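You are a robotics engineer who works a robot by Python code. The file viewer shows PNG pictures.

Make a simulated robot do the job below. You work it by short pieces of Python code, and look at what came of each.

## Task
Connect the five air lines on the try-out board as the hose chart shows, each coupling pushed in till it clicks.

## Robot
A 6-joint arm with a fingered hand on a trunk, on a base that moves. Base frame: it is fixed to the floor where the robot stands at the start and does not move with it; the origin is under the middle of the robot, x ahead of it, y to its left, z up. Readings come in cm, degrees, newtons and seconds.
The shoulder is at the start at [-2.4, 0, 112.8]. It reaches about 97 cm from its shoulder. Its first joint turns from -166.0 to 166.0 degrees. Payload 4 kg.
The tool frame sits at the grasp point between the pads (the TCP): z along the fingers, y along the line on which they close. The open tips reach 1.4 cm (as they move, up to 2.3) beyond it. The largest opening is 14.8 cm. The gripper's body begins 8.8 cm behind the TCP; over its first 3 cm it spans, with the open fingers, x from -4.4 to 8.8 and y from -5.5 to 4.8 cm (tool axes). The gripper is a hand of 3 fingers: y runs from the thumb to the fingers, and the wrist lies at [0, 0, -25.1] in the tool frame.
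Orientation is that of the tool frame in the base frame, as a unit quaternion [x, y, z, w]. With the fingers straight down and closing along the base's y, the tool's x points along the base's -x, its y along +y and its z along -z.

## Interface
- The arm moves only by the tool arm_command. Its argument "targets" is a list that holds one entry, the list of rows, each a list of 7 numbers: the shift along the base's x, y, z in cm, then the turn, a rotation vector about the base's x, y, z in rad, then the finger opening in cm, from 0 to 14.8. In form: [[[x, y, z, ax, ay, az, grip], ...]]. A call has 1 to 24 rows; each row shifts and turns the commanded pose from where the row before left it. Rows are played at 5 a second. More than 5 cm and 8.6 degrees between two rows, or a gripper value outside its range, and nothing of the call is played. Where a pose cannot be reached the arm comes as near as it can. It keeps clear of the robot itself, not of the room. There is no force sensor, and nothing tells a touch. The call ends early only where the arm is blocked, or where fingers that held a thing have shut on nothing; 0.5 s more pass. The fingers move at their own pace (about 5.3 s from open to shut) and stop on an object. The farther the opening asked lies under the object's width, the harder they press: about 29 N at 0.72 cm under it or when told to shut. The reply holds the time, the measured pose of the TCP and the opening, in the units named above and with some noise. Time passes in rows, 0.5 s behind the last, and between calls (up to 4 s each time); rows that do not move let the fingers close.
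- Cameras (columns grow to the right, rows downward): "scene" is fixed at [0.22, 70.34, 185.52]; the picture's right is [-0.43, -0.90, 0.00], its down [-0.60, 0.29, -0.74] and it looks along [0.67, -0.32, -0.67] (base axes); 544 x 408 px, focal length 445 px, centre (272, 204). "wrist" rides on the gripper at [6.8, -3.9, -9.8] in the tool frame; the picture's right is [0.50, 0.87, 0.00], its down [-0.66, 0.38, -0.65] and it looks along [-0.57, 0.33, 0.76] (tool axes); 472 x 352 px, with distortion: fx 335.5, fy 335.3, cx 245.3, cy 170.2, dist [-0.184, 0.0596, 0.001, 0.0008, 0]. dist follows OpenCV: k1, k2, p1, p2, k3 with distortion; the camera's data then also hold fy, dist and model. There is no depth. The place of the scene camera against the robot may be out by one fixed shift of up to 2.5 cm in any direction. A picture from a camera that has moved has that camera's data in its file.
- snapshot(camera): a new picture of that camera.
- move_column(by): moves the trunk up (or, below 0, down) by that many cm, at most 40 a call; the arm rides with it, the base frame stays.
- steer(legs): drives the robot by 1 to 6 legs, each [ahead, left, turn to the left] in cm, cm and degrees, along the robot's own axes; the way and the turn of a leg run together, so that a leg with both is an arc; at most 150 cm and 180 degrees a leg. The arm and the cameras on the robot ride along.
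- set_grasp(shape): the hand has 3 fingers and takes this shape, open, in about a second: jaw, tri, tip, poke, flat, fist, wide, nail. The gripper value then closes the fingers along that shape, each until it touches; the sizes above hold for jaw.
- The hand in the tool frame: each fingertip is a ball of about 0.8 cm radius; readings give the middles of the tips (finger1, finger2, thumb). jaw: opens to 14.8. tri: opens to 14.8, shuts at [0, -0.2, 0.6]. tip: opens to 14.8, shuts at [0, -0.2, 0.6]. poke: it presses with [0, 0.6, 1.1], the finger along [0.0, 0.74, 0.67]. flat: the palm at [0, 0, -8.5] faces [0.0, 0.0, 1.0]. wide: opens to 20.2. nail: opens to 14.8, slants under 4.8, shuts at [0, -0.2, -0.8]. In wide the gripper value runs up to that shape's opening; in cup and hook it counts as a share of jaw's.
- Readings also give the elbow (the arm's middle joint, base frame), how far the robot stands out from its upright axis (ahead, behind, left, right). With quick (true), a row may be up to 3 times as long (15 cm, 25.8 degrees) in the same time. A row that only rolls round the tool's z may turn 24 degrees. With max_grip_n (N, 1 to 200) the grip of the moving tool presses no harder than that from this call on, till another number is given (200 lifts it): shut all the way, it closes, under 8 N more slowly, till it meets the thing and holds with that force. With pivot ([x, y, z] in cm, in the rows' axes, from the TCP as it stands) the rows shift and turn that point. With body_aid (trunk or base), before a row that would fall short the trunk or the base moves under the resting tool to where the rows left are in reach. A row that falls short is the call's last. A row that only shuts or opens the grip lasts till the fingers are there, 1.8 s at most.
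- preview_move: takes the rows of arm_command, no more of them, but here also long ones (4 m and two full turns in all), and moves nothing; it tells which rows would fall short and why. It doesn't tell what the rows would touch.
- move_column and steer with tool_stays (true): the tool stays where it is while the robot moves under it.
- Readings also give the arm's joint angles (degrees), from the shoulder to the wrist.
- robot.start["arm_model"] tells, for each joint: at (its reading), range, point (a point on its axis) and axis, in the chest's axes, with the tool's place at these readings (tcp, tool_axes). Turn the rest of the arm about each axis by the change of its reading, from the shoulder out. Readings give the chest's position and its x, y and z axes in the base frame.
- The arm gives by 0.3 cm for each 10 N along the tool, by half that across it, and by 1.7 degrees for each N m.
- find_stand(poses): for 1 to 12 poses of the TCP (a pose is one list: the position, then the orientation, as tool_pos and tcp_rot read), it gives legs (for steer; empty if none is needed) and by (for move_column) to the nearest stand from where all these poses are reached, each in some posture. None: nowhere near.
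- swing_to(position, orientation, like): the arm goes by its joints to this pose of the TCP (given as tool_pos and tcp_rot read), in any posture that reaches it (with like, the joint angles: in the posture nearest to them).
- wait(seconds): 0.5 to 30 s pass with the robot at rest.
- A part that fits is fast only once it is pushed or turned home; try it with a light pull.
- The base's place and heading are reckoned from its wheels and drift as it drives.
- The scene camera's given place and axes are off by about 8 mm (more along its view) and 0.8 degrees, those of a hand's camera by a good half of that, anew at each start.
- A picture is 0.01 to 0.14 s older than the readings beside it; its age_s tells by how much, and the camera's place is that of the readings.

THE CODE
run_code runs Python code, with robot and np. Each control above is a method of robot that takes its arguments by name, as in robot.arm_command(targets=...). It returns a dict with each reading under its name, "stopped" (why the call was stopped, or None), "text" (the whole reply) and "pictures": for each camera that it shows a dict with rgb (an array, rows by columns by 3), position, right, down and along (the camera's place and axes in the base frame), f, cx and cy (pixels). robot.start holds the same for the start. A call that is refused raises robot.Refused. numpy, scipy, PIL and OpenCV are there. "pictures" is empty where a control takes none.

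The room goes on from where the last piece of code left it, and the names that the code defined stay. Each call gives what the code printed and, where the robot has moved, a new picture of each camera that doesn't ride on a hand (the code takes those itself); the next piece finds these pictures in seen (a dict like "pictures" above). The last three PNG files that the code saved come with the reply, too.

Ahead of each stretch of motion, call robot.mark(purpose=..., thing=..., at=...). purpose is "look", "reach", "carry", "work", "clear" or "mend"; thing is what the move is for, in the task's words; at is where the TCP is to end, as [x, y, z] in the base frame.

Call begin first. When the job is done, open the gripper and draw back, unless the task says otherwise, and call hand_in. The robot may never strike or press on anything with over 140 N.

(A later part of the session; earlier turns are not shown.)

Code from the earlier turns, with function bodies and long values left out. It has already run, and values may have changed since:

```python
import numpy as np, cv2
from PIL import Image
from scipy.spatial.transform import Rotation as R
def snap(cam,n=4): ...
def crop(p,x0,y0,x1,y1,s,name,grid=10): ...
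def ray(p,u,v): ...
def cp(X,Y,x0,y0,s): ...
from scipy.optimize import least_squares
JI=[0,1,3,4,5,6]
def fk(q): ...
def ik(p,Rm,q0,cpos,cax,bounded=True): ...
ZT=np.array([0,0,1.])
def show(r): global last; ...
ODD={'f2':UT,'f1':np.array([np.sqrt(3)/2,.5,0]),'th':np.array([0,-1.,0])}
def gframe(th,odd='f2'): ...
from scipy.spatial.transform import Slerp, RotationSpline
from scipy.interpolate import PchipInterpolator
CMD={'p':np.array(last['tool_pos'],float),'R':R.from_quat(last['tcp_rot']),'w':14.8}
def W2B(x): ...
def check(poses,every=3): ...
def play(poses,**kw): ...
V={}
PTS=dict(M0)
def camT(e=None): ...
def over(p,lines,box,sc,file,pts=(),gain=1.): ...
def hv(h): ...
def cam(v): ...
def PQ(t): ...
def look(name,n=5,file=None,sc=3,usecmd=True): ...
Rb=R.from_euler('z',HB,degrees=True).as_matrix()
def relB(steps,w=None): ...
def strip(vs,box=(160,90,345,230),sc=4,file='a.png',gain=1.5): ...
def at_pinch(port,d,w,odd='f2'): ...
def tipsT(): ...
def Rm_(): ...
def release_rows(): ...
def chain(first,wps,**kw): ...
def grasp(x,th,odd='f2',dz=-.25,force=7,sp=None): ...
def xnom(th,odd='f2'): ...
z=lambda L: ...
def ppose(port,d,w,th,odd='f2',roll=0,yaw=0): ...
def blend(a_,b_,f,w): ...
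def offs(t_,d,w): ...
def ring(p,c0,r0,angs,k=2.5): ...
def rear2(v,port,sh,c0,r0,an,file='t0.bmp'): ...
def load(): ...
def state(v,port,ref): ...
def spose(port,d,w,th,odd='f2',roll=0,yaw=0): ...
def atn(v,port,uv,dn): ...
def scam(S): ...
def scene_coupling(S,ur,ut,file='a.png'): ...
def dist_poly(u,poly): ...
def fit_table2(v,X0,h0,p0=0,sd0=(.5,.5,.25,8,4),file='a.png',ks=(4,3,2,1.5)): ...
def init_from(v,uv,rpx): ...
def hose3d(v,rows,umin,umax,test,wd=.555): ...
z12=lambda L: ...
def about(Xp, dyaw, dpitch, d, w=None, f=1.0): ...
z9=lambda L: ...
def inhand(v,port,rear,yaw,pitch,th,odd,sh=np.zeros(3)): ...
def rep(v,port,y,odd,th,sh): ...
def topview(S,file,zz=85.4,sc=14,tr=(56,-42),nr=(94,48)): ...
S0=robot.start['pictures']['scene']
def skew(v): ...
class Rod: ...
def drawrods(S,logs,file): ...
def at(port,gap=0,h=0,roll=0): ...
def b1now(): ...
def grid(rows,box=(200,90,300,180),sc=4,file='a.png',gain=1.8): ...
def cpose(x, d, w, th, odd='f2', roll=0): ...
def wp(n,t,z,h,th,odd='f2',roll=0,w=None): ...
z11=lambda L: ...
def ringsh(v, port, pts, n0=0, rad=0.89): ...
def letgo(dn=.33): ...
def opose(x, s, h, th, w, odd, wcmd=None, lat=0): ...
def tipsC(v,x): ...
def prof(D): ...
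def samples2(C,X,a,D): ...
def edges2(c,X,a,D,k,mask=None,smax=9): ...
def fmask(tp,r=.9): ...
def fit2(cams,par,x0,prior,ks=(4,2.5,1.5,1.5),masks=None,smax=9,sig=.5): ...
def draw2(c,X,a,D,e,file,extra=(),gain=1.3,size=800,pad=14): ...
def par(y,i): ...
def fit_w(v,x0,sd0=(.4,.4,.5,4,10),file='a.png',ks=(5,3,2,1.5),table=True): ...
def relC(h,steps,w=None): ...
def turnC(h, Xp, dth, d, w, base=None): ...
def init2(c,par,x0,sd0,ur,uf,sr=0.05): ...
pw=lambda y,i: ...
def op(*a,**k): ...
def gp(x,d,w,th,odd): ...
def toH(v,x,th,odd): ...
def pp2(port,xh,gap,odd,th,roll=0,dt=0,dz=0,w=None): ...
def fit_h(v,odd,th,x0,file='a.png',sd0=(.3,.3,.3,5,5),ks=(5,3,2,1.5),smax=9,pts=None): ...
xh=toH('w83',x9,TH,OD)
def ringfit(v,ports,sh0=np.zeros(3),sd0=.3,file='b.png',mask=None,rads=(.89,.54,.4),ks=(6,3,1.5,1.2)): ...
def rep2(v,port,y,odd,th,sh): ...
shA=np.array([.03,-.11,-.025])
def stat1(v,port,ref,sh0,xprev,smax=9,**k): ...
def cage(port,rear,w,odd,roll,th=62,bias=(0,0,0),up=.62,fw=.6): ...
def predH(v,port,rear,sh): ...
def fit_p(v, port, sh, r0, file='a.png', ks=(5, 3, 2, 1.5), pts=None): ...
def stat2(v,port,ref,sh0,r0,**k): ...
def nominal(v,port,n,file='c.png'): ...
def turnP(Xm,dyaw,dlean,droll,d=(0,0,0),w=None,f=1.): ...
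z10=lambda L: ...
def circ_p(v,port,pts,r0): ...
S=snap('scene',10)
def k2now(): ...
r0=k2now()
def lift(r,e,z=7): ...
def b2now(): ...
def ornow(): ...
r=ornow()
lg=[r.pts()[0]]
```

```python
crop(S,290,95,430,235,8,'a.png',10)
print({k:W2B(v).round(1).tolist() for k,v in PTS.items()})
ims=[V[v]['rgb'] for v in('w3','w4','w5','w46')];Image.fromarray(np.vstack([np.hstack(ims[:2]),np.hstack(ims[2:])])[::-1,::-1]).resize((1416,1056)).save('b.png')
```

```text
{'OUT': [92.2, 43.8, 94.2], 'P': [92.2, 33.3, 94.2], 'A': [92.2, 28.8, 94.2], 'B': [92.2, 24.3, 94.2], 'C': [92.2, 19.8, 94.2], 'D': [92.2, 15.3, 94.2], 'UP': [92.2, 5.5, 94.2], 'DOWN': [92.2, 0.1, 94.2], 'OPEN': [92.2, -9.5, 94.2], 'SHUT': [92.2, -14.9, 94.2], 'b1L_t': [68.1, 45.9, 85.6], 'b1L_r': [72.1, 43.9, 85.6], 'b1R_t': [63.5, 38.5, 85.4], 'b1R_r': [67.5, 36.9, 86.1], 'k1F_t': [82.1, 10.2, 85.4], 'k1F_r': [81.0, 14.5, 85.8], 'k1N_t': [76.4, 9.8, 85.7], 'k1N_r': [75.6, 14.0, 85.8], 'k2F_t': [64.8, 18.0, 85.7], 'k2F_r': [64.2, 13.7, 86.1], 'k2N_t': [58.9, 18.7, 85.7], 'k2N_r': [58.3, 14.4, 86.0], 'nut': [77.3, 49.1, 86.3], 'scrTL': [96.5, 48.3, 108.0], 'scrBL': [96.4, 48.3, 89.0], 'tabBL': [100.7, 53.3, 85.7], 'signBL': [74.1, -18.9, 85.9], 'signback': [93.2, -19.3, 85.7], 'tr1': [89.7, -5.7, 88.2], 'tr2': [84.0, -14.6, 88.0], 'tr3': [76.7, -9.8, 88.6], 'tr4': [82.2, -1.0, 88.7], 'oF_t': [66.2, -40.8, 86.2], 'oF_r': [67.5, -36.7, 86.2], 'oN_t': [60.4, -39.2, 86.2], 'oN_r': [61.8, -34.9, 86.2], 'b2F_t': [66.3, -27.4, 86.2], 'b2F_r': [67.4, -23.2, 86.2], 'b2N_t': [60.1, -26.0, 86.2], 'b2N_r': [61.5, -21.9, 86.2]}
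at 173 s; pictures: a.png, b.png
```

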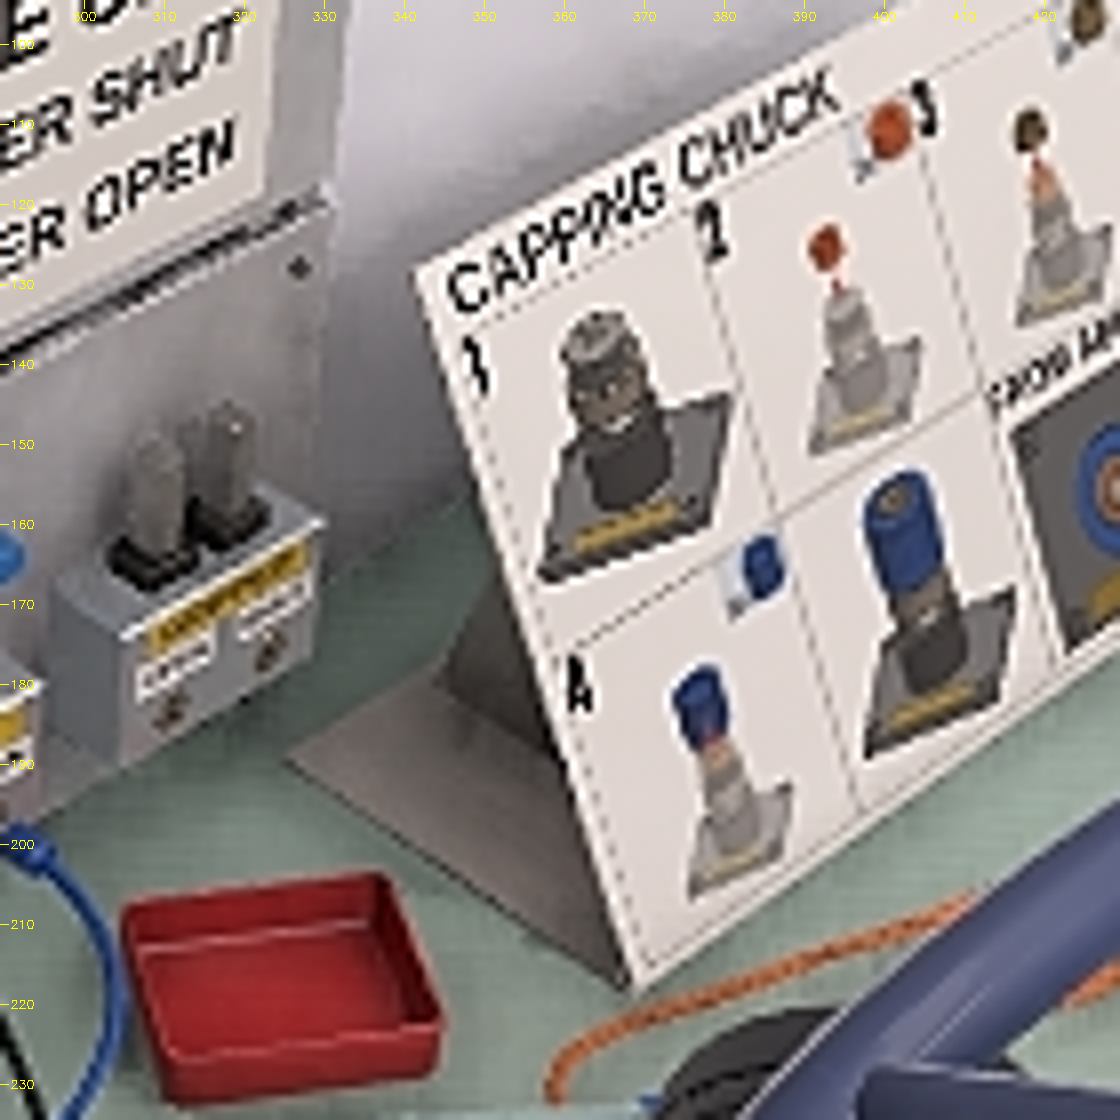

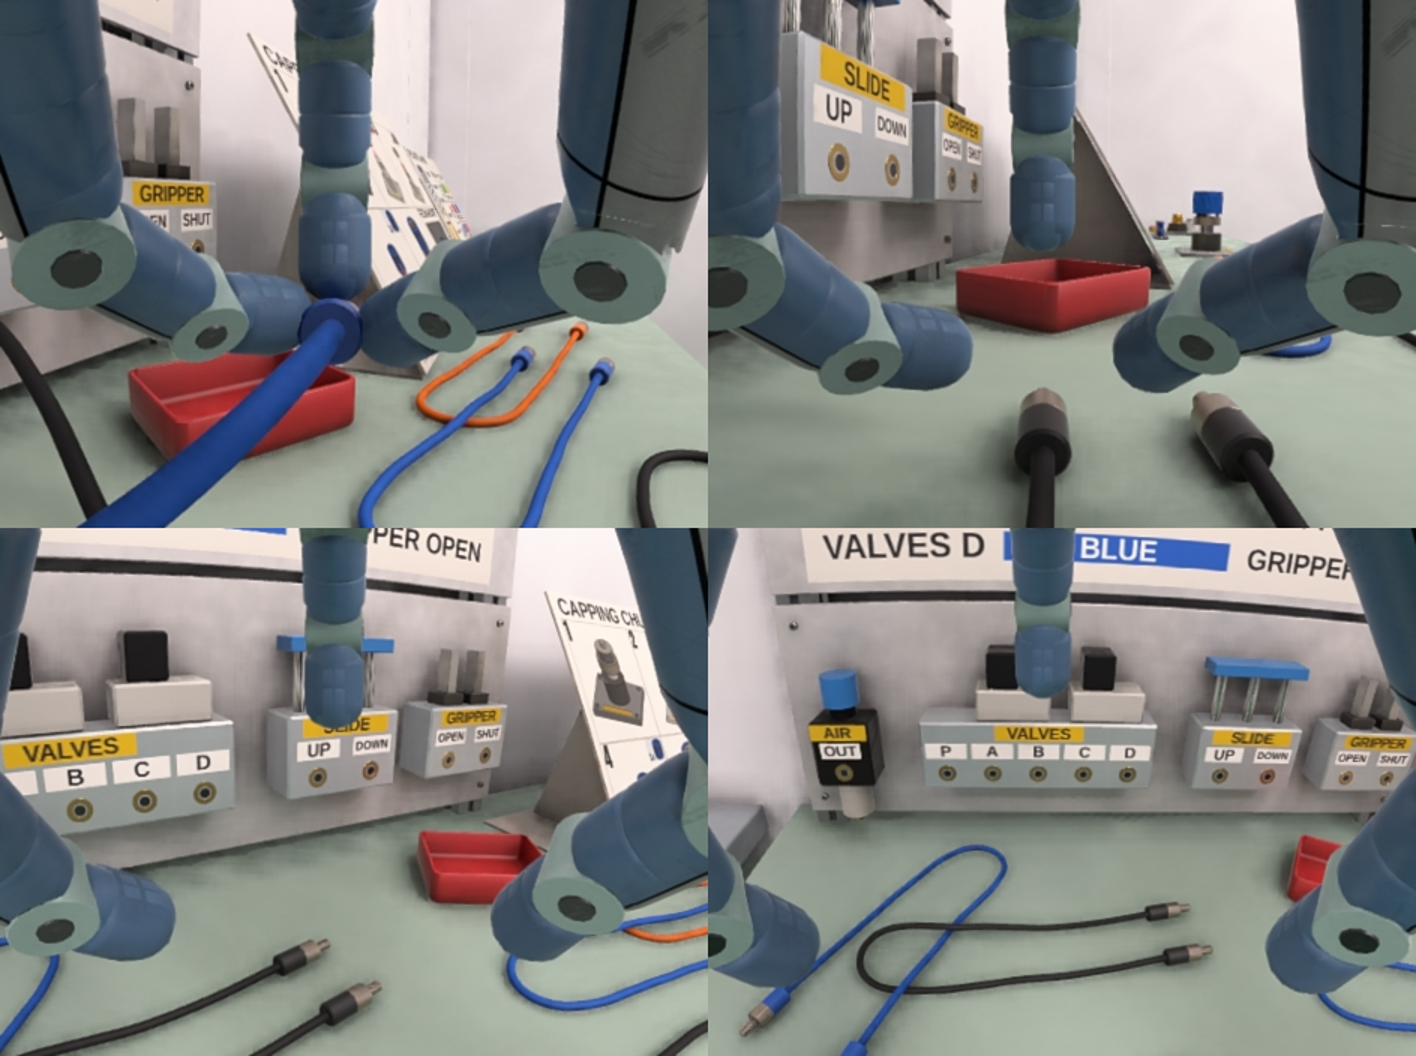

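```python
fl=lambda X,Y:(471.5-(X%708)/1.5,351.5-(Y%528)/1.5)
obs=[(scam(S),[cp(413,270,290,95,8),cp(520,630,290,95,8),cp(628,990,290,95,8)]),(cam('w46'),[fl(247,35),fl(300,140),fl(418,375)]),(cam('w4'),[fl(544,593),fl(585,715),fl(615,805)]),(cam('w64'),[(352,180),(418,291)]),(cam('w65'),[(277,182),(320,262),(376,351)]),(cam('w5'),[fl(1085,110),fl(1172,283)])]
def fe(y):
    A=Rb@[y[0],y[1],85.3];B=Rb@[y[2],y[3],111];r=[]
    for c,uu in obs:
        for u in uu:
            o_,d_=ray(c,*u);n_=np.cross(d_,B-A);r.append((A-o_)@n_/np.linalg.norm(n_))
    return r
o=least_squares(fe,[74.2,-18.5,84,-18.5],loss='soft_l1',f_scale=.2);SE=o.x;print(SE,np.round(o.fun,2))
def handpts(w=2.):
    P=[];an=np.linspace(0,6.283,24,endpoint=False);U=np.c_[np.cos(an),np.sin(an),0*an]
    for z_ in np.arange(-8.5,-31,-1):P+=list(U*(4.8 if z_>-19 else 6)+[0,0,z_])
    for u in ODD.values():
        for (r0,z0),(r1,z1) in zip([(w/2+.8,.6),(w/2+2.5,-.8),(w/2*.6+4.5,-2.6)],[(w/2+2.5,-.8),(w/2*.6+4.5,-2.6),(3.7,-8.5)]):
            for f in np.linspace(0,1,4):
                for d_ in np.vstack([np.eye(3),-np.eye(3),[u]]):P.append(u*(r0+f*(r1-r0))+ZT*(z0+f*(z1-z0))+d_*1.)
    for d_ in np.vstack([np.eye(3),-np.eye(3)]):P.append(np.array([7.5,-4.3,-10.8])+2.2*d_)
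    return np.array(P)
def signclear(pose):
    X=(pose[0]+pose[1].apply(handpts(pose[2])))@Rb;A=np.array([SE[0],SE[1],85.3]);B=np.array([SE[2],SE[3],111]);L=np.linalg.norm(B-A);e=(B-A)/L
    s_=np.clip((X-A)@e,0,L+1);D=X-A-s_[:,None]*e;D[:,1]=np.clip(D[:,1],0,None);return np.linalg.norm(D,axis=1).min()-.3
cpos=np.array(last['chest position']);cax=np.array(last['chest axes'])
for th in(52,62,66):
    for roll in(-22,-30,-38,-50):
        t_=cage('SHUT',[-3.5,0,0],2.8,'f1',roll,th,up=1.15 if th==52 else .55)
        print(th,roll,'clear',round(signclear(t_),1),[(ik(t_[0],t_[1].as_matrix(),np.array(q0,float),cpos,cax)[0].round(0).tolist()) for q0 in([25,25,90,110,15,-40],[25,25,90,0,-15,70])])
```

```text
[ 75.055 -18.41   89.968 -18.628] [-0.08 -0.01  0.02  0.15  0.28  0.44  0.08 -0.11 -0.55  0.   -0.08  0.08 -0.21  0.09 -0.64  0.03]
52 -22 clear 0.3 [[24.0, 24.0, 91.0, 97.0, 9.0, -65.0], [24.0, 24.0, 91.0, -83.0, -9.0, 115.0]]
52 -30 clear 0.9 [[22.0, 23.0, 94.0, 155.0, 6.0, -128.0], [22.0, 23.0, 94.0, -25.0, -6.0, 53.0]]
52 -38 clear 0.9 [[20.0, 23.0, 96.0, 17.0, -11.0, 5.0], [20.0, 23.0, 96.0, 17.0, -11.0, 5.0]]
52 -50 clear 1.6 [[17.0, 24.0, 98.0, 32.0, -22.0, -17.0], [17.0, 24.0, 98.0, 32.0, -22.0, -17.0]]
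62 -22 clear 0.1 [[27.0, 25.0, 97.0, 136.0, 23.0, -105.0], [27.0, 25.0, 97.0, -44.0, -23.0, 75.0]]
62 -30 clear 0.1 [[25.0, 25.0, 98.0, 151.0, 23.0, -126.0], [25.0, 25.0, 98.0, -29.0, -23.0, 54.0]]
62 -38 clear 0.5 [[24.0, 25.0, 100.0, 164.0, 25.0, -144.0], [23.0, 25.0, 100.0, -15.0, -25.0, 35.0]]
62 -50 clear 1.0 [[21.0, 26.0, 102.0, -0.0, -31.0, 11.0], [21.0, 26.0, 102.0, -0.0, -31.0, 11.0]]
66 -22 clear 0.2 [[27.0, 26.0, 98.0, 140.0, 29.0, -109.0], [27.0, 26.0, 98.0, -40.0, -29.0, 71.0]]
66 -30 clear 0.0 [[26.0, 26.0, 100.0, 150.0, 29.0, -126.0], [26.0, 26.0, 100.0, -30.0, -29.0, 54.0]]
66 -38 clear 0.2 [[25.0, 26.0, 101.0, 160.0, 31.0, -142.0], [25.0, 26.0, 101.0, -20.0, -31.0, 38.0]]
66 -50 clear 1.0 [[23.0, 27.0, 103.0, -8.0, -36.0, 18.0], [23.0, 27.0, 103.0, -8.0, -36.0, 18.0]]
at 173 s; pictures: none, as the robot has not moved
```

```python
c=camT()
for nm,u in(('open mid',(39,157)),('open dist',(155,122.5)),('shut mid',(78,165)),('shut dist',(187,138))):
    o_,d_=ray(c,*u);print(nm,o_+d_*(.95-o_[0])/d_[0])
o_,d_=ray(scam(S),*cp(413,270,290,95,8));o_,d_=W2B(o_),W2B(d_);print('sign top',o_+d_*(-18.6-o_[1])/d_[1])
crop(S,298,282,348,327,18,'a.png',5)
```

```text
open mid [ 0.95  -5.403 -4.255]
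open dist [ 0.95  -3.494 -1.601]
shut mid [ 0.95  -4.658 -4.057]
shut dist [ 0.95  -2.545 -1.651]
sign top [ 90.107 -18.6   111.557]
at 173 s; pictures: a.png
```

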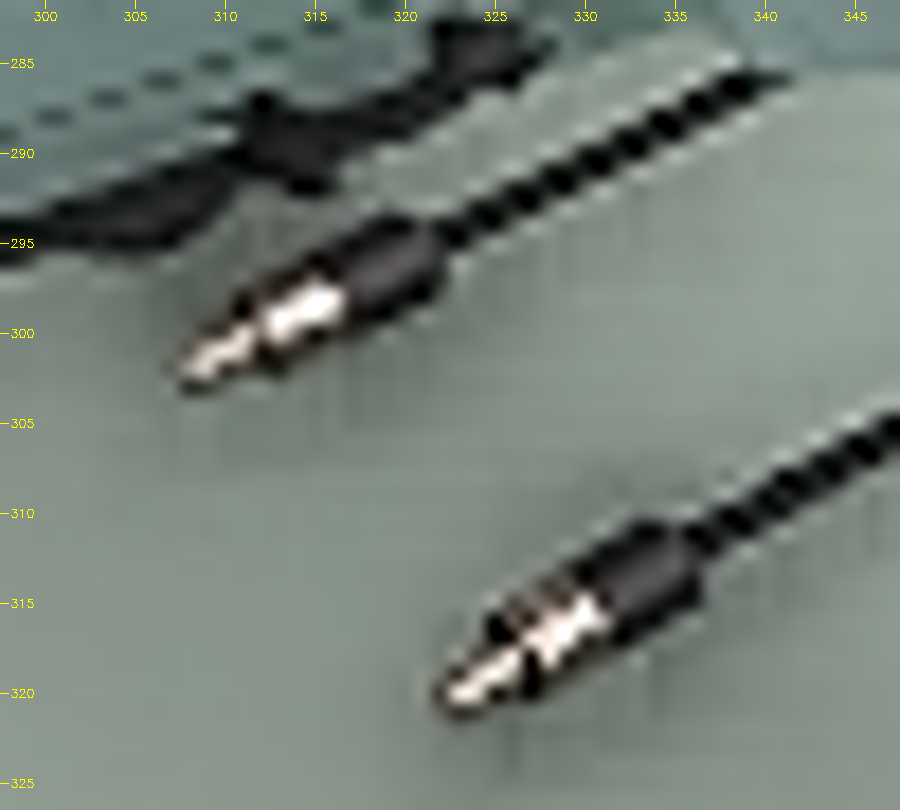

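```python
def handpts(w=2.):
    P=[];an=np.linspace(0,6.283,24,endpoint=False);U=np.c_[np.cos(an),np.sin(an),0*an];k=(max(w,1.4)-1.4)/2
    for z_ in np.arange(-8.5,-31,-1):P+=list(U*(4.8 if z_>-19 else 6)+[0,0,z_])
    for u in ODD.values():
        J=[(1.5+k,.6),(2.55+.95*k,-1.6),(4.66+.75*k,-4.15),(3.8,-9)]
        for (r0,z0),(r1,z1) in zip(J[:-1],J[1:]):
            for f in np.linspace(0,1,5):
                for d_ in np.vstack([U[::2],ZT,-ZT]):P.append(u*(r0+f*(r1-r0))+ZT*(z0+f*(z1-z0))+d_*(.85 if z0>0 else 1.2))
    for d_ in np.vstack([np.eye(3),-np.eye(3)]):P.append(np.array([7.5,-4.3,-10.8])+2.2*d_)
    return np.array(P)
for th in(52,66):print(th,[(roll,round(signclear(cage('SHUT',[-3.5,0,0],2.8,'f1',roll,th,up=1.15 if th==52 else .55)),1)) for roll in(-30,-40,-50,-55,-60)])
xk=scene_coupling(S,(321.0,295.6),(308.4,302.3));xk=np.r_[xk[:3]-.1*hv(xk[3]),xk[3],0]
TH=52;OD='f1'
first=[relB([d_],w_)[0] for d_,w_ in[([.25,0,0],1.8),([.2,0,0],2.4),([-.2,0,0],2.8),([-.9,.05,.15],3.1),([-2.2,.4,1.1],3.2)]]
pre=cpose(xk,[.3,0,2.2],3.3,TH,OD)
path=chain(first,[wp(85,29.5,99,2,55,OD,-18,3.3),wp(79,27,99.5,14,38,OD,-8,3.3),wp(70,20,96,50,38,OD,0,3.3),pre],vmax=4,wmax=8)
check(path,3)
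```

```text
52 [(-30, np.float64(0.1)), (-40, np.float64(0.7)), (-50, np.float64(1.0)), (-55, np.float64(1.3)), (-60, np.float64(1.6))]
66 [(-30, np.float64(-0.2)), (-40, np.float64(-0.0)), (-50, np.float64(0.3)), (-55, np.float64(0.4)), (-60, np.float64(0.7))]
[64.435 13.574 85.78 ] 95.7 4.04
2 tcp [89.7 29.1 94.6] cam [82.5 38.5 98.8] wr [ 66.7  33.7 103.6] q [ -25.   26.  100. -120.   41.  171.] e 0.0 dq 1
5 tcp [86.9 29.5 97.1] cam [ 80.   38.8 102. ] wr [ 64.6  33.9 107.7] q [ -27.   20.  103. -110.   39.  163.] e 0.0 dq 8
8 tcp [80.6 27.9 99.5] cam [ 75.3  35.5 107.9] wr [ 63.3  28.1 117.7] q [-22.   7. 103. -48.  24. 103.] e 0.0 dq 25
9 tcp [78.4 26.6 99.5] cam [ 73.3  33.5 108.7] wr [ 62.8  24.8 119.1] q [-18.   4. 105. -24.  24.  76.] e 0.0 dq 27
10 tcp [76.2 25.3 99.1] cam [ 70.5  31.2 108.5] wr [ 61.5  20.8 118.9] q [-13.   1. 109.   2.  21.  44.] e 0.0 dq 32
11 tcp [74.2 23.7 98.4] cam [ 67.9  28.6 108. ] wr [ 60.5  16.8 118.3] q [ -7.  -1. 113.  28.  24.  10.] e 0.0 dq 34
12 tcp [72.3 22.1 97.4] cam [ 65.5  25.8 107.3] wr [ 60.   12.9 117.3] q [ -1.  -2. 115.  44.  31. -14.] e 0.0 dq 24
14 tcp [69.  19.  95.2] cam [ 61.6  20.1 105.3] wr [ 59.8   5.6 114.4] q [ 11.   1. 117.  57.  47. -44.] e 0.0 dq 15
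17 tcp [65.  14.6 89.9] cam [57.3 11.2 99.3] wr [ 60.6  -4.3 106. ] q [ 23.  15. 115.  60.  69. -78.] e 0.0 dq 9
18 tcp [64.5 13.8 88.9] cam [56.9  9.8 98. ] wr [ 61.1  -5.7 104.3] q [ 25.  18. 113.  59.  72. -82.] e 0.0 dq 4
at 173 s; pictures: none, as the robot has not moved
```

```python
robot.mark(purpose='clear',thing='blue coupling at VALVES A',at=[float(v) for v in path[4][0]])
play(path[:5])
robot.mark(purpose='reach',thing='coupling of the second black hose',at=[float(v) for v in cpose(xk,[.7,0,0],1,TH,OD)[0]])
play(path[5:])
look('w99',file='b.png')
xk2=fit_w('w99',xk,sd0=(.4,.4,.1,4,1),ks=(6,4,2,1.5));tipsC('w99',xk2)
```

```text
stopped None | t 174.6 pos [76.48, 51.84, 95.7] rot [0.717, 0.409, 0.511, 0.243] w 3.14 
 tips [[1.95, 1.12, 0.46], [-1.98, 1.23, 0.57], [-0.06, -2.38, 0.65]] q [-26.4, 22.5, 0.0, 103.1, -118.5, 42.4, 170.7]
 err(board) [-0.13 -0.05 -0.01] [0.1  0.02 0.05]
stopped None | t 178.0 pos [58.25, 30.32, 88.94] rot [0.409, 0.8, 0.368, -0.238] w 3.34 
 tips [[2.13, 1.21, 0.49], [-2.07, 1.2, 0.6], [-0.06, -2.38, 0.65]] q [24.8, 17.5, 0.0, 113.1, 58.5, 72.3, -81.9]
 err(board) [-0.24 -0.24  0.06] [-0.   -0.02  0.13]
coupling [64.556 13.304 85.753] heading,pitch [95.9  0.5] sd [0.022 0.02  0.034 0.286 0.373] rms 0.62 n 79
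tips in coupling [[2.27, 0.37, 4.76], [0.02, -1.71, 1.88], [0.04, 2.41, 1.88]] z [5.5 2.6 2.6]
at 178 s; pictures: scene, b.png, a.png
```

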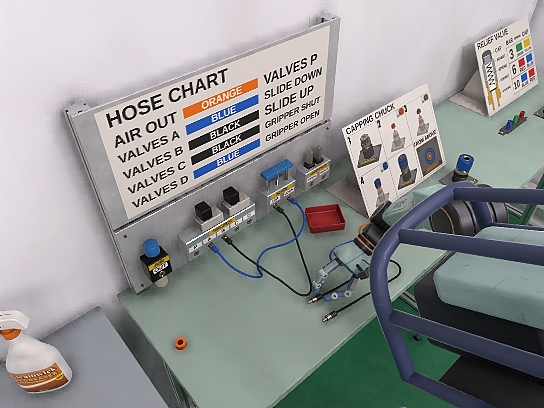

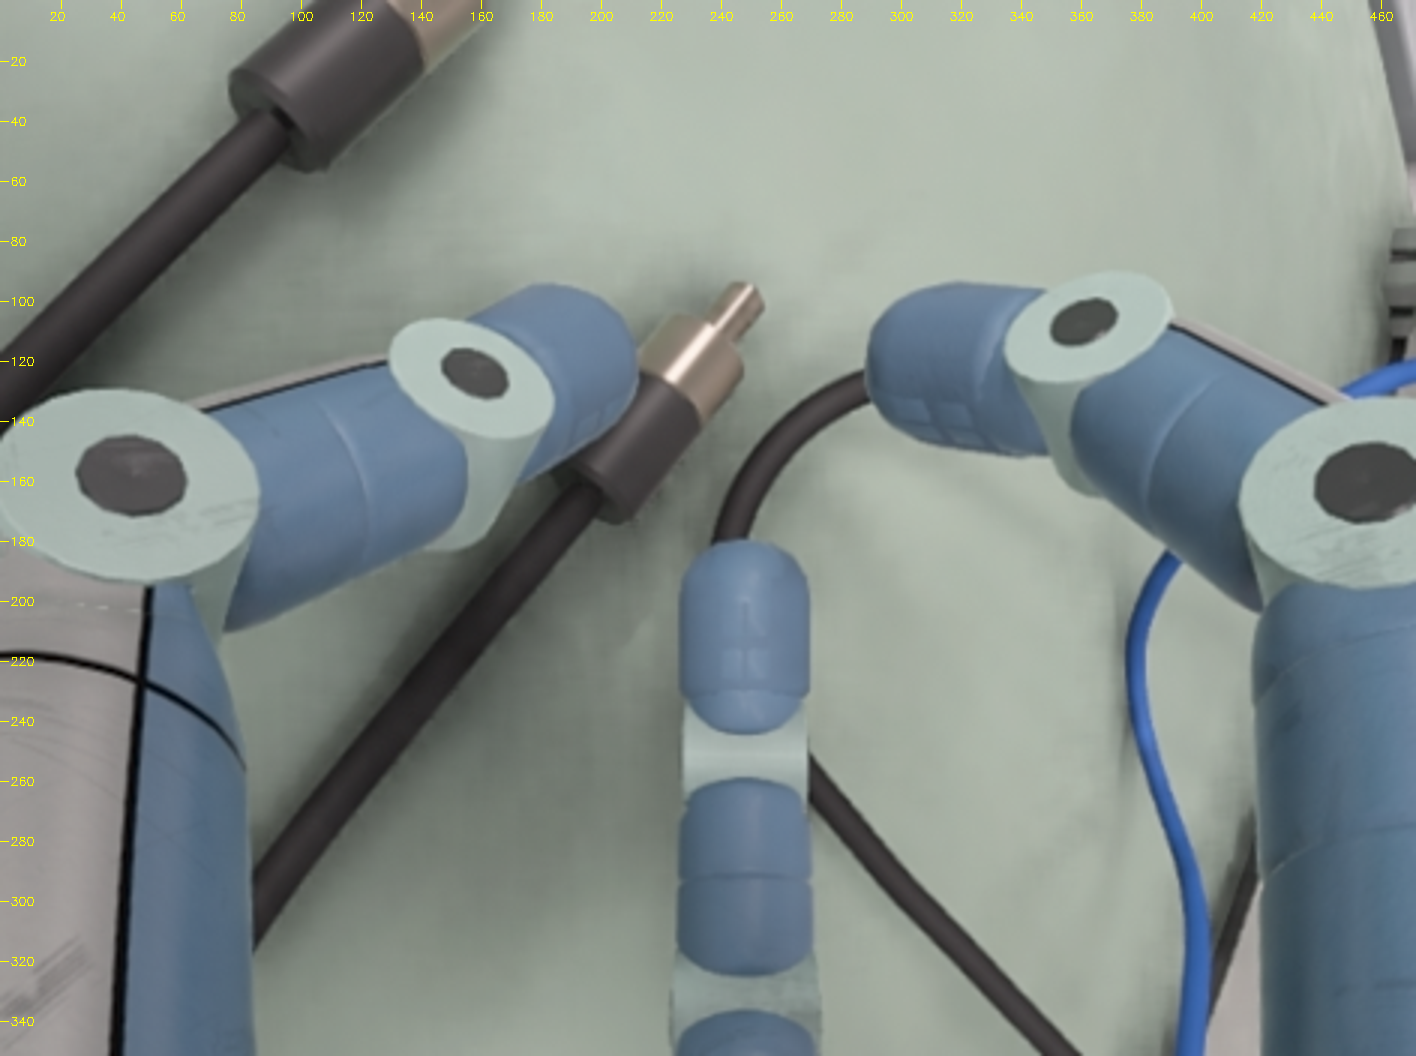

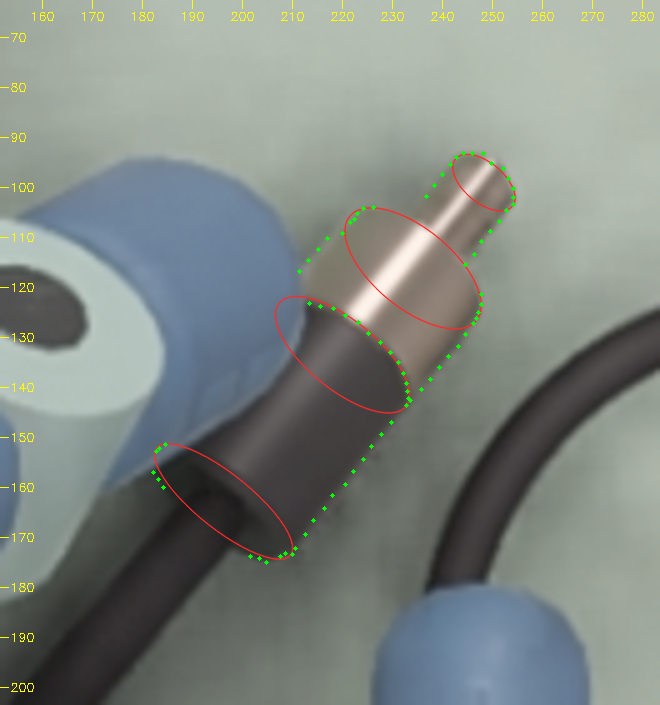

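```python
import inspect
print(xk2, W2B(CMD['p']), last['joint angles'], OD, TH, JI)
tipsC('w99',xk2)
over(V['w99'],[],(0,0,472,352),3,'a.png',gain=1.3)
S=snap('scene',5)
over(S,[],(0,0,544,408),3,'b.png',gain=1.2)
```

```text
[58.627 30.123 85.753 95.913  0.453] [64.481 13.838 88.879] [24.8, 17.5, 0.0, 113.1, 58.5, 72.3, -81.9] f1 52 [0, 1, 3, 4, 5, 6]
tips in coupling [[2.27, 0.37, 4.76], [0.02, -1.71, 1.88], [0.04, 2.41, 1.88]] z [5.5 2.6 2.6]
at 178 s; pictures: scene, a.png, b.png
```

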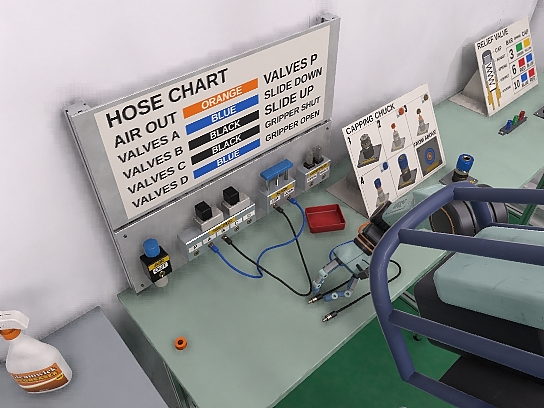

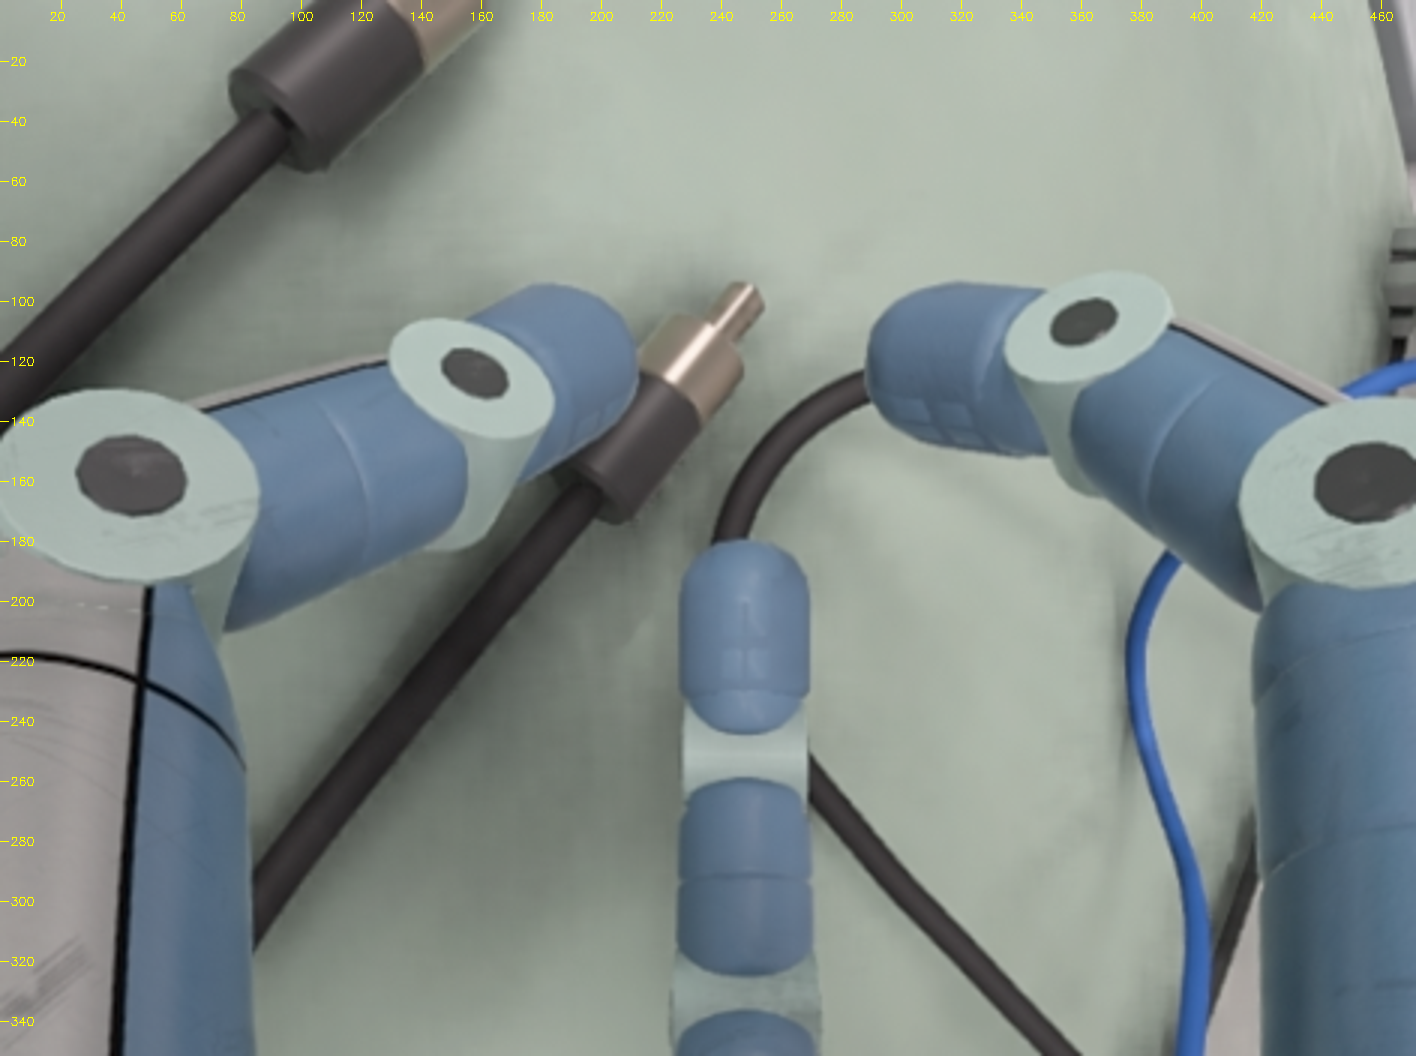

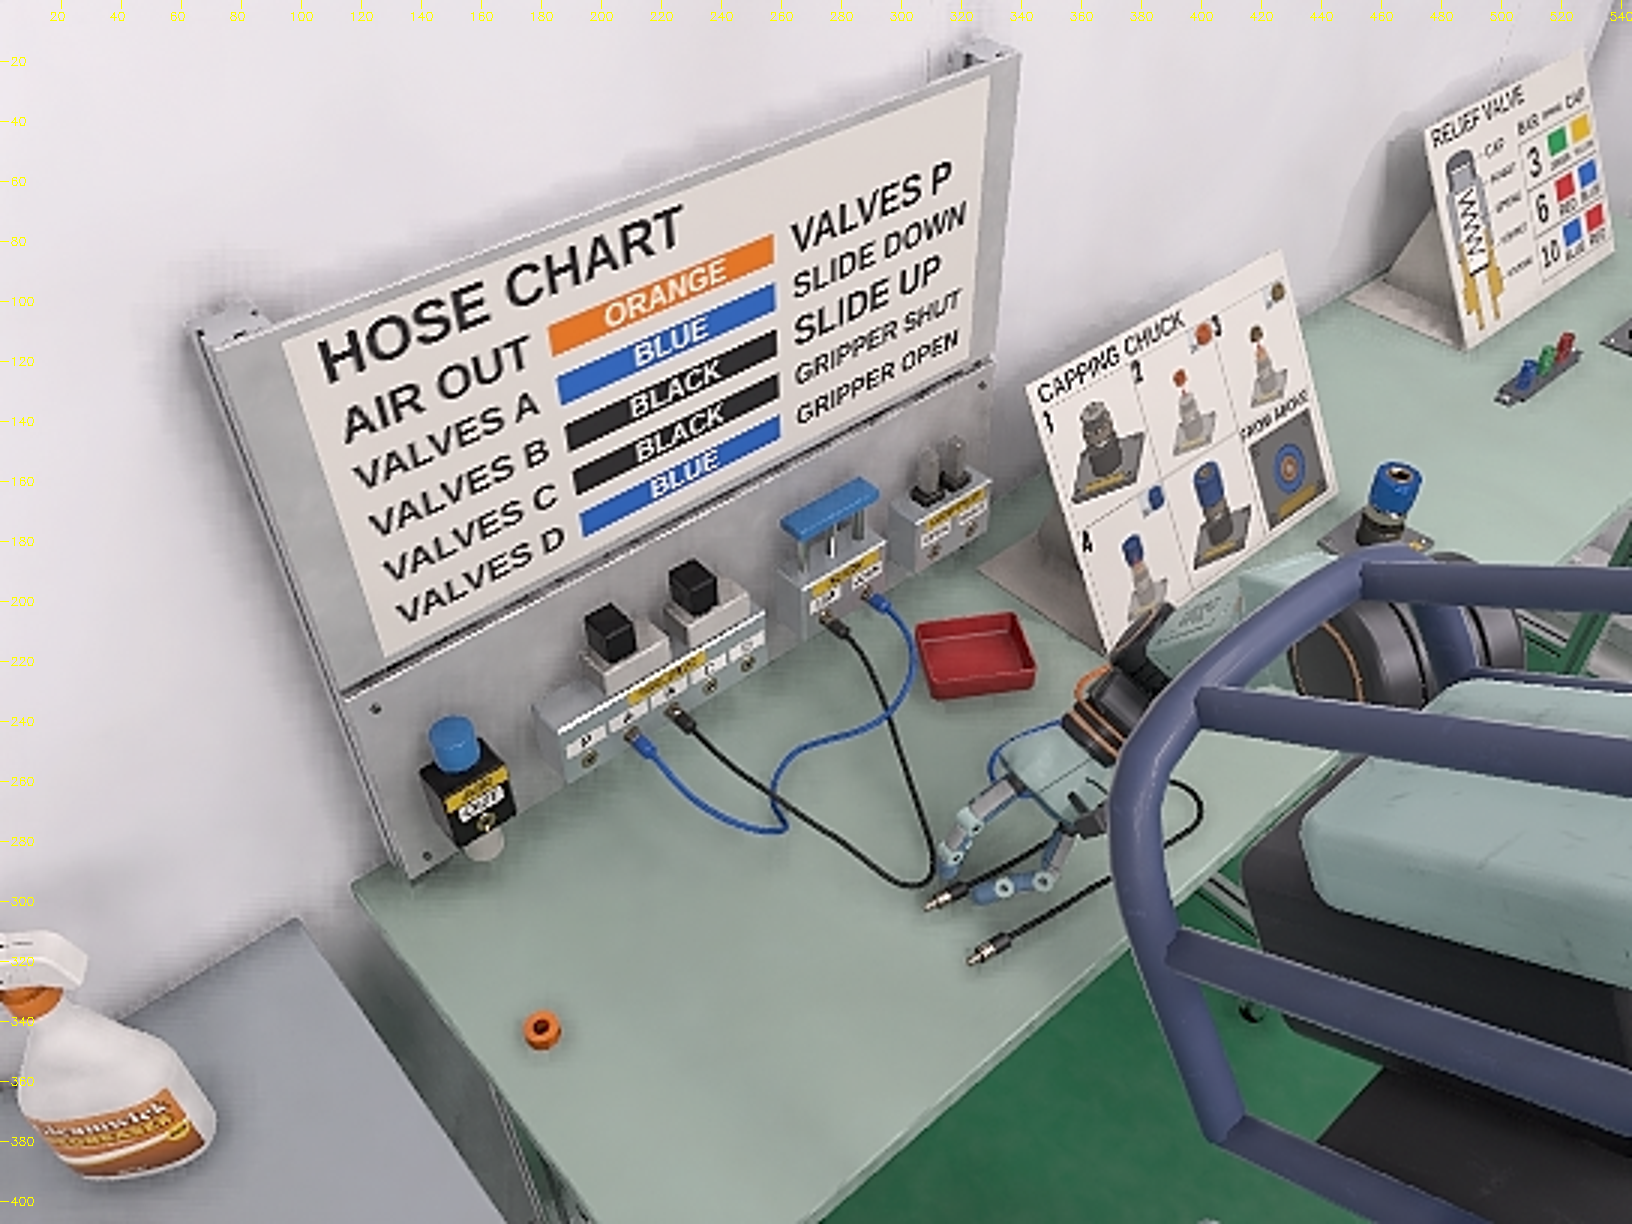

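```python
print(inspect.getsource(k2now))
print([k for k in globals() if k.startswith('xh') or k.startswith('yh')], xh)
cpos=np.array(last['chest position']);cax=np.array(last['chest axes']);q0=np.array(last['joint angles'])[JI]
for roll in (-40,-50,-60,-70):
  for gap in (2,-.7):
    T=pp2('SHUT',xh,gap,'f1',52,roll,w=1.4)
    q,e=ik(T[0],T[1],np.array([0,40,80,20,-30,0.]),cpos,cax)
    print(roll,gap,W2B(T[0]).round(1),q.round(0),round(e,2),round(signclear(PQ(T)),1))
  for th in (58,62,66):
    T=cage('SHUT',[-3.5,0,-.2],2.8,'f1',roll,th)
    q,e=ik(T[0],T[1].as_matrix(),np.array([0,40,80,20,-30,0.]),cpos,cax)
    X=(T[0]+T[1].apply(handpts(T[2])))@Rb
    print('  cage',th,W2B(T[0]).round(1),q.round(0),round(e,2),round(signclear(T),1),'nmax',X[:,0].max().round(1),'zmin',X[:,2].min().round(1))
```

```text
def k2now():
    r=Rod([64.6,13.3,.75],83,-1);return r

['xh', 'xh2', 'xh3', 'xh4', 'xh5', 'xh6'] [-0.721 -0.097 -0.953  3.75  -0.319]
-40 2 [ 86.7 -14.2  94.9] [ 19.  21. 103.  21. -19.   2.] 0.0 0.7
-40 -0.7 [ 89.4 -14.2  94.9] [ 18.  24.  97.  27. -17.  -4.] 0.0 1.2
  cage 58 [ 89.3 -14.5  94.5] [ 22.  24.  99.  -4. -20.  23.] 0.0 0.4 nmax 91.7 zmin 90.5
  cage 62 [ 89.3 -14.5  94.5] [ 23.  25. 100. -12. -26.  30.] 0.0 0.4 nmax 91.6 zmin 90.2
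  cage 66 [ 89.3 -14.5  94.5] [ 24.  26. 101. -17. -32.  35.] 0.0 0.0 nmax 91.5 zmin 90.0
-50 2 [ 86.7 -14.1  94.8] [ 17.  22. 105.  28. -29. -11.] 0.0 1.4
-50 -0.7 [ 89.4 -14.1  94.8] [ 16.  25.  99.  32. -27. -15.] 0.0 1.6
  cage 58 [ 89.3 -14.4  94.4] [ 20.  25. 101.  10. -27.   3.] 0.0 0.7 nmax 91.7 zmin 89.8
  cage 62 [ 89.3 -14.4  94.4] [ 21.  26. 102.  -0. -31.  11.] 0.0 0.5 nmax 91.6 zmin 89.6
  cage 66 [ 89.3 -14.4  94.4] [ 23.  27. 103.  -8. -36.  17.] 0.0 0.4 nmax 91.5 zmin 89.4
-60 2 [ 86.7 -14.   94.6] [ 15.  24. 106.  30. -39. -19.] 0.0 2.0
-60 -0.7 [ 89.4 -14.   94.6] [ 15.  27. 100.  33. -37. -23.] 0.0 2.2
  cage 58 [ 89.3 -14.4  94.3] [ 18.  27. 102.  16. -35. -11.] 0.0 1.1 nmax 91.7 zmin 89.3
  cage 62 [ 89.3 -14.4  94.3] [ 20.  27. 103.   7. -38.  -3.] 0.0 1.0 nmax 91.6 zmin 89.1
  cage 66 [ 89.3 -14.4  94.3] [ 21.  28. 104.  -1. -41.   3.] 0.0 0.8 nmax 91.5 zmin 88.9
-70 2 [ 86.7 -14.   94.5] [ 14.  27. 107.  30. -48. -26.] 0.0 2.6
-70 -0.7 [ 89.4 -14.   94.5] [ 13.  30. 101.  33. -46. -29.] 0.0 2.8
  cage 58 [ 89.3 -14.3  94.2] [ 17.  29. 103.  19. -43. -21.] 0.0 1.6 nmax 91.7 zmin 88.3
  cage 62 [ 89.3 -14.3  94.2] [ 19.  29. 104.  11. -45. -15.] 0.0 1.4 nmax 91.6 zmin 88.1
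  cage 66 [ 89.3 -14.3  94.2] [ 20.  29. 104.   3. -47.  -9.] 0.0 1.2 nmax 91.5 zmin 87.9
at 178 s; pictures: none, as the robot has not moved
```

```python
def chest(): return np.array(last['chest position']),np.array(last['chest axes'])
def fkw(q):
    cpos,cax=chest();a,b,_=fk(q);ci=np.linalg.inv(cax);return cpos+ci@a,R.from_matrix(ci@b)
def ikpos(P,qw,q0):
    o=least_squares(lambda a: fkw(np.r_[a,qw])[0]-P,q0[:3]);return np.r_[o.x,qw]
def cstate(pose,y,odd,th):
    F=gframe(th,odd);Fc=pose[1].as_matrix()@F@R.from_euler('ZY',[y[3],-y[4]],degrees=True).as_matrix()
    e=R.from_matrix(Rb.T@Fc).as_euler('ZYX',degrees=True);return W2B(pose[0]+pose[1].apply(F@y[:3])),e*[1,-1,1]
def jpath(start,qs,T,qe,via,fs,N,w):
    # via: TCP points (board) at shares fs of the way; wrist joints run evenly
    P=np.array([W2B(start[0])]+list(via)+[W2B(T[0])]);fp=PchipInterpolator(np.r_[0,[f[0] for f in fs],1],P);fq=PchipInterpolator(np.r_[0,[f[0] for f in fs],1],np.r_[0,[f[1] for f in fs],1])
    wgt=np.ones(N);wgt[0]=wgt[-1]=.5;out=[];q=qs.copy();Q=[]
    for s in np.cumsum(wgt)/wgt.sum():
        q=ikpos(Rb@fp(s),qs[3:]+(qe[3:]-qs[3:])*fq(s),q);out.append((*fkw(q),w));Q.append(q)
    out[-1]=(T[0],T[1],w);return out,np.array(Q)
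G=PQ(cpose(xk2,[.7,0,-.25],1.4,52,'f1'));cpos,cax=chest()
qs,_=ik(G[0],G[1].as_matrix(),q0,cpos,cax);print(W2B(G[0]),qs)
xn=np.array([-.72,0,-.95,0,0.])
T=PQ(pp2('SHUT',xn,2,'f1',52,-60,w=1.4));qe,_=ik(T[0],T[1].as_matrix(),np.array([0,40,80,20,-30,0.]),cpos,cax);print(W2B(T[0]),qe)
path,Q=jpath(G,qs,T,qe,[(65.5,13,91),(73,2,96),(83,-9.5,95.5)],[(.15,.05),(.5,.5),(.82,.92)],22,1.4)
prev=G
for p,q in zip(path,Q):
    c,e=cstate(p,xn,'f1',52);X=(p[0]+p[1].apply(handpts(p[2])))@Rb
    print(c.round(1),e.round(0),q.round(0),'sign',round(signclear(p),1),'zmin',X[:,2].min().round(1),'step',np.linalg.norm(p[0]-prev[0]).round(1),np.degrees((p[1]*prev[1].inv()).magnitude()).round(1));prev=p
```

```text
[64.684 14.056 86.408] [ 24.087  20.636 113.356  60.08   70.559 -84.854]
[ 86.704 -14.072  94.682] [ 16.13   23.234 105.455  30.002 -34.008 -22.113]
[64.6 13.3 86.3] [80. -0. -1.] [ 24.  19. 114.  60.  70. -85.] sign 18.3 zmin 85.6 step 0.8 1.2
[64.8 13.  87.9] [80. -2. -3.] [ 24.  16. 114.  60.  69. -84.] sign 19.9 zmin 87.2 step 1.7 3.0
[65.2 12.5 89.4] [78. -4. -5.] [ 24.  13. 115.  59.  67. -83.] sign 21.3 zmin 88.6 step 1.5 3.5
[65.6 12.  90.5] [77. -7. -8.] [ 24.  10. 115.  58.  64. -81.] sign 22.4 zmin 89.6 step 1.3 3.6
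[66.2 11.  91.5] [ 74. -11. -10.] [ 24.   7. 116.  57.  60. -79.] sign 23.6 zmin 90.5 step 1.5 5.1
[67.   9.7 92.6] [ 69. -15. -13.] [ 23.   4. 117.  55.  55. -75.] sign 24.6 zmin 91.4 step 1.8 6.6
[67.9  8.1 93.5] [ 63. -19. -18.] [ 22.   1. 117.  54.  48. -71.] sign 23.4 zmin 92.2 step 2.1 7.4
[69.   6.3 94.3] [ 56. -22. -22.] [ 21.  -1. 118.  51.  40. -67.] sign 22.1 zmin 92.9 step 2.2 7.6
[70.2  4.5 95. ] [ 49. -24. -27.] [ 19.  -2. 118.  49.  33. -62.] sign 20.8 zmin 93.5 step 2.3 7.4
[71.4  2.7 95.4] [ 41. -25. -32.] [ 18.  -2. 119.  47.  25. -58.] sign 19.4 zmin 93.8 step 2.2 6.9
[72.5  1.  95.6] [ 35. -25. -37.] [ 17.  -2. 119.  45.  18. -53.] sign 18.1 zmin 93.9 step 2.1 6.1
[73.8 -0.7 95.6] [ 29. -24. -41.] [ 16.  -1. 119.  43.  11. -49.] sign 16.7 zmin 93.9 step 2.1 5.8
[75.3 -2.4 95.6] [ 23. -22. -45.] [ 15.   1. 119.  41.   4. -45.] sign 15.0 zmin 93.9 step 2.3 6.1
[76.8 -4.2 95.5] [ 17. -19. -48.] [ 14.   4. 118.  39.  -4. -40.] sign 13.0 zmin 93.7 step 2.4 6.2
[78.4 -6.  95.4] [ 13. -16. -52.] [ 14.   7. 117.  37. -11. -36.] sign 11.0 zmin 93.5 step 2.4 5.9
[80.  -7.7 95.3] [  9. -12. -54.] [ 14.  10. 116.  35. -18. -32.] sign 9.1 zmin 92.9 step 2.4 5.4
[81.4 -9.3 95.2] [  6.  -9. -56.] [ 14.  13. 114.  33. -23. -29.] sign 7.5 zmin 92.3 step 2.2 4.5
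[ 82.6 -10.7  95. ] [  4.  -6. -57.] [ 14.  15. 112.  32. -27. -27.] sign 6.0 zmin 91.9 step 1.9 3.4
[ 83.7 -12.   94.8] [  3.  -4. -58.] [ 15.  18. 110.  31. -29. -25.] sign 4.7 zmin 91.5 step 1.7 2.8
[ 84.7 -13.3  94.6] [  1.  -2. -59.] [ 15.  20. 108.  31. -32. -23.] sign 3.5 zmin 91.0 step 1.6 2.4
[ 85.6 -14.4  94.3] [  0.  -1. -60.] [ 16.  22. 106.  30. -34. -22.] sign 2.4 zmin 90.6 step 1.5 1.9
[ 86.  -14.9  94.2] [  0.  -0. -60.] [ 16.  23. 105.  30. -34. -22.] sign 1.9 zmin 90.4 step 0.7 0.7
at 178 s; pictures: none, as the robot has not moved
```

```python
def simpath(r,e,path,y,odd,th,log=None,every=3):
    P0,Q0=r.end(e);h0=r.head(e);prev=None
    for i,p in enumerate(path):
        c,an=cstate(p,y,odd,th);c=c-[0,0,85.03];Rh=R.from_euler('ZYX',an*[1,-1,1],degrees=True)
        if prev is None: prev=(P0,R.from_euler('z',h0,degrees=True))
        sl=Slerp([0,1],R.concatenate([prev[1],Rh]))
        for f in (.33,.67,1):
            r.cl[e]=(prev[0]+(c-prev[0])*f,sl(f)*R.from_euler('z',-h0,degrees=True)*Q0);r.step()
        prev=(c,Rh)
        if i%every==every-1 or i==len(path)-1:
            print(i,c.round(0),an.round(0),'F',Rh.inv().apply(r.F[e][0]).round(2),'M',Rh.inv().apply(r.F[e][1]).round(1),'| far',r.end(1-e)[0].round(0),round(r.head(1-e)))
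            if log is not None: log.append(r.pts()[0])
r=k2now();print(r.end(0)[0],r.end(1)[0]);lg=[r.pts()[0]]
simpath(r,0,path+[PQ(pp2('SHUT',xn,-1.2,'f1',52,-60,w=1.4))],xn,'f1',52,lg,4)
drawrods(S,lg,'a.png');print(lg[-1].round(1))
```

```text
[64.6  13.3   0.75] [58.011 14.109  0.75 ]
3 [66. 12.  5.] [77. -7. -8.] F [ 0.24  0.03 -0.5 ] M [-0.  -2.4  0.3] | far [58. 14.  1.] 84
7 [69.  6.  9.] [ 56. -22. -22.] F [ 0.48  0.15 -0.36] M [-0.5 -3.5 -1.4] | far [58. 13.  1.] 84
11 [74. -1. 11.] [ 29. -24. -41.] F [ 0.33  0.42 -0.37] M [-0.2 -3.2 -3.2] | far [58. 13.  1.] 84
15 [80. -8. 10.] [  9. -12. -54.] F [-0.02  0.63 -0.29] M [ 0.5 -1.9 -3.1] | far [58. 13.  1.] 90
19 [ 85. -13.  10.] [  1.  -2. -59.] F [-0.22  0.66 -0.14] M [ 0.8 -0.3 -2.6] | far [59. 13.  1.] 101
22 [ 89. -15.   9.] [  0.  -0. -60.] F [-0.42  0.72 -0.09] M [ 1.1  0.1 -2.7] | far [59. 12.  1.] 105
[[ 92.  -14.9   9.2]
 [ 89.2 -14.9   9.2]
 [ 86.9 -14.8   8.9]
 [ 84.7 -14.5   8.5]
 [ 82.4 -14.3   8. ]
 [ 80.2 -14.    7.5]
 [ 78.  -13.8   6.8]
 [ 75.8 -13.6   6.2]
 [ 73.6 -13.6   5.6]
 [ 71.4 -13.8   5.1]
 [ 69.2 -14.3   4.6]
 [ 67.1 -15.    4.1]
 [ 65.  -15.1   3.1]
 [ 63.4 -14.2   1.9]
 [ 62.4 -12.5   0.8]
 [ 62.3 -10.2   0.3]
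 [ 62.8  -8.    0.4]
 [ 63.   -5.7   0.5]
 [ 62.9  -3.4   0.5]
 [ 62.7  -1.2   0.5]
 [ 62.3   1.1   0.5]
 [ 61.8   3.3   0.5]
 [ 61.2   5.6   0.6]
 [ 60.6   7.8   0.6]
 [ 60.   10.    0.7]
 [ 59.4  12.2   0.7]
 [ 58.6  14.9   0.7]]
at 178 s; pictures: a.png
```

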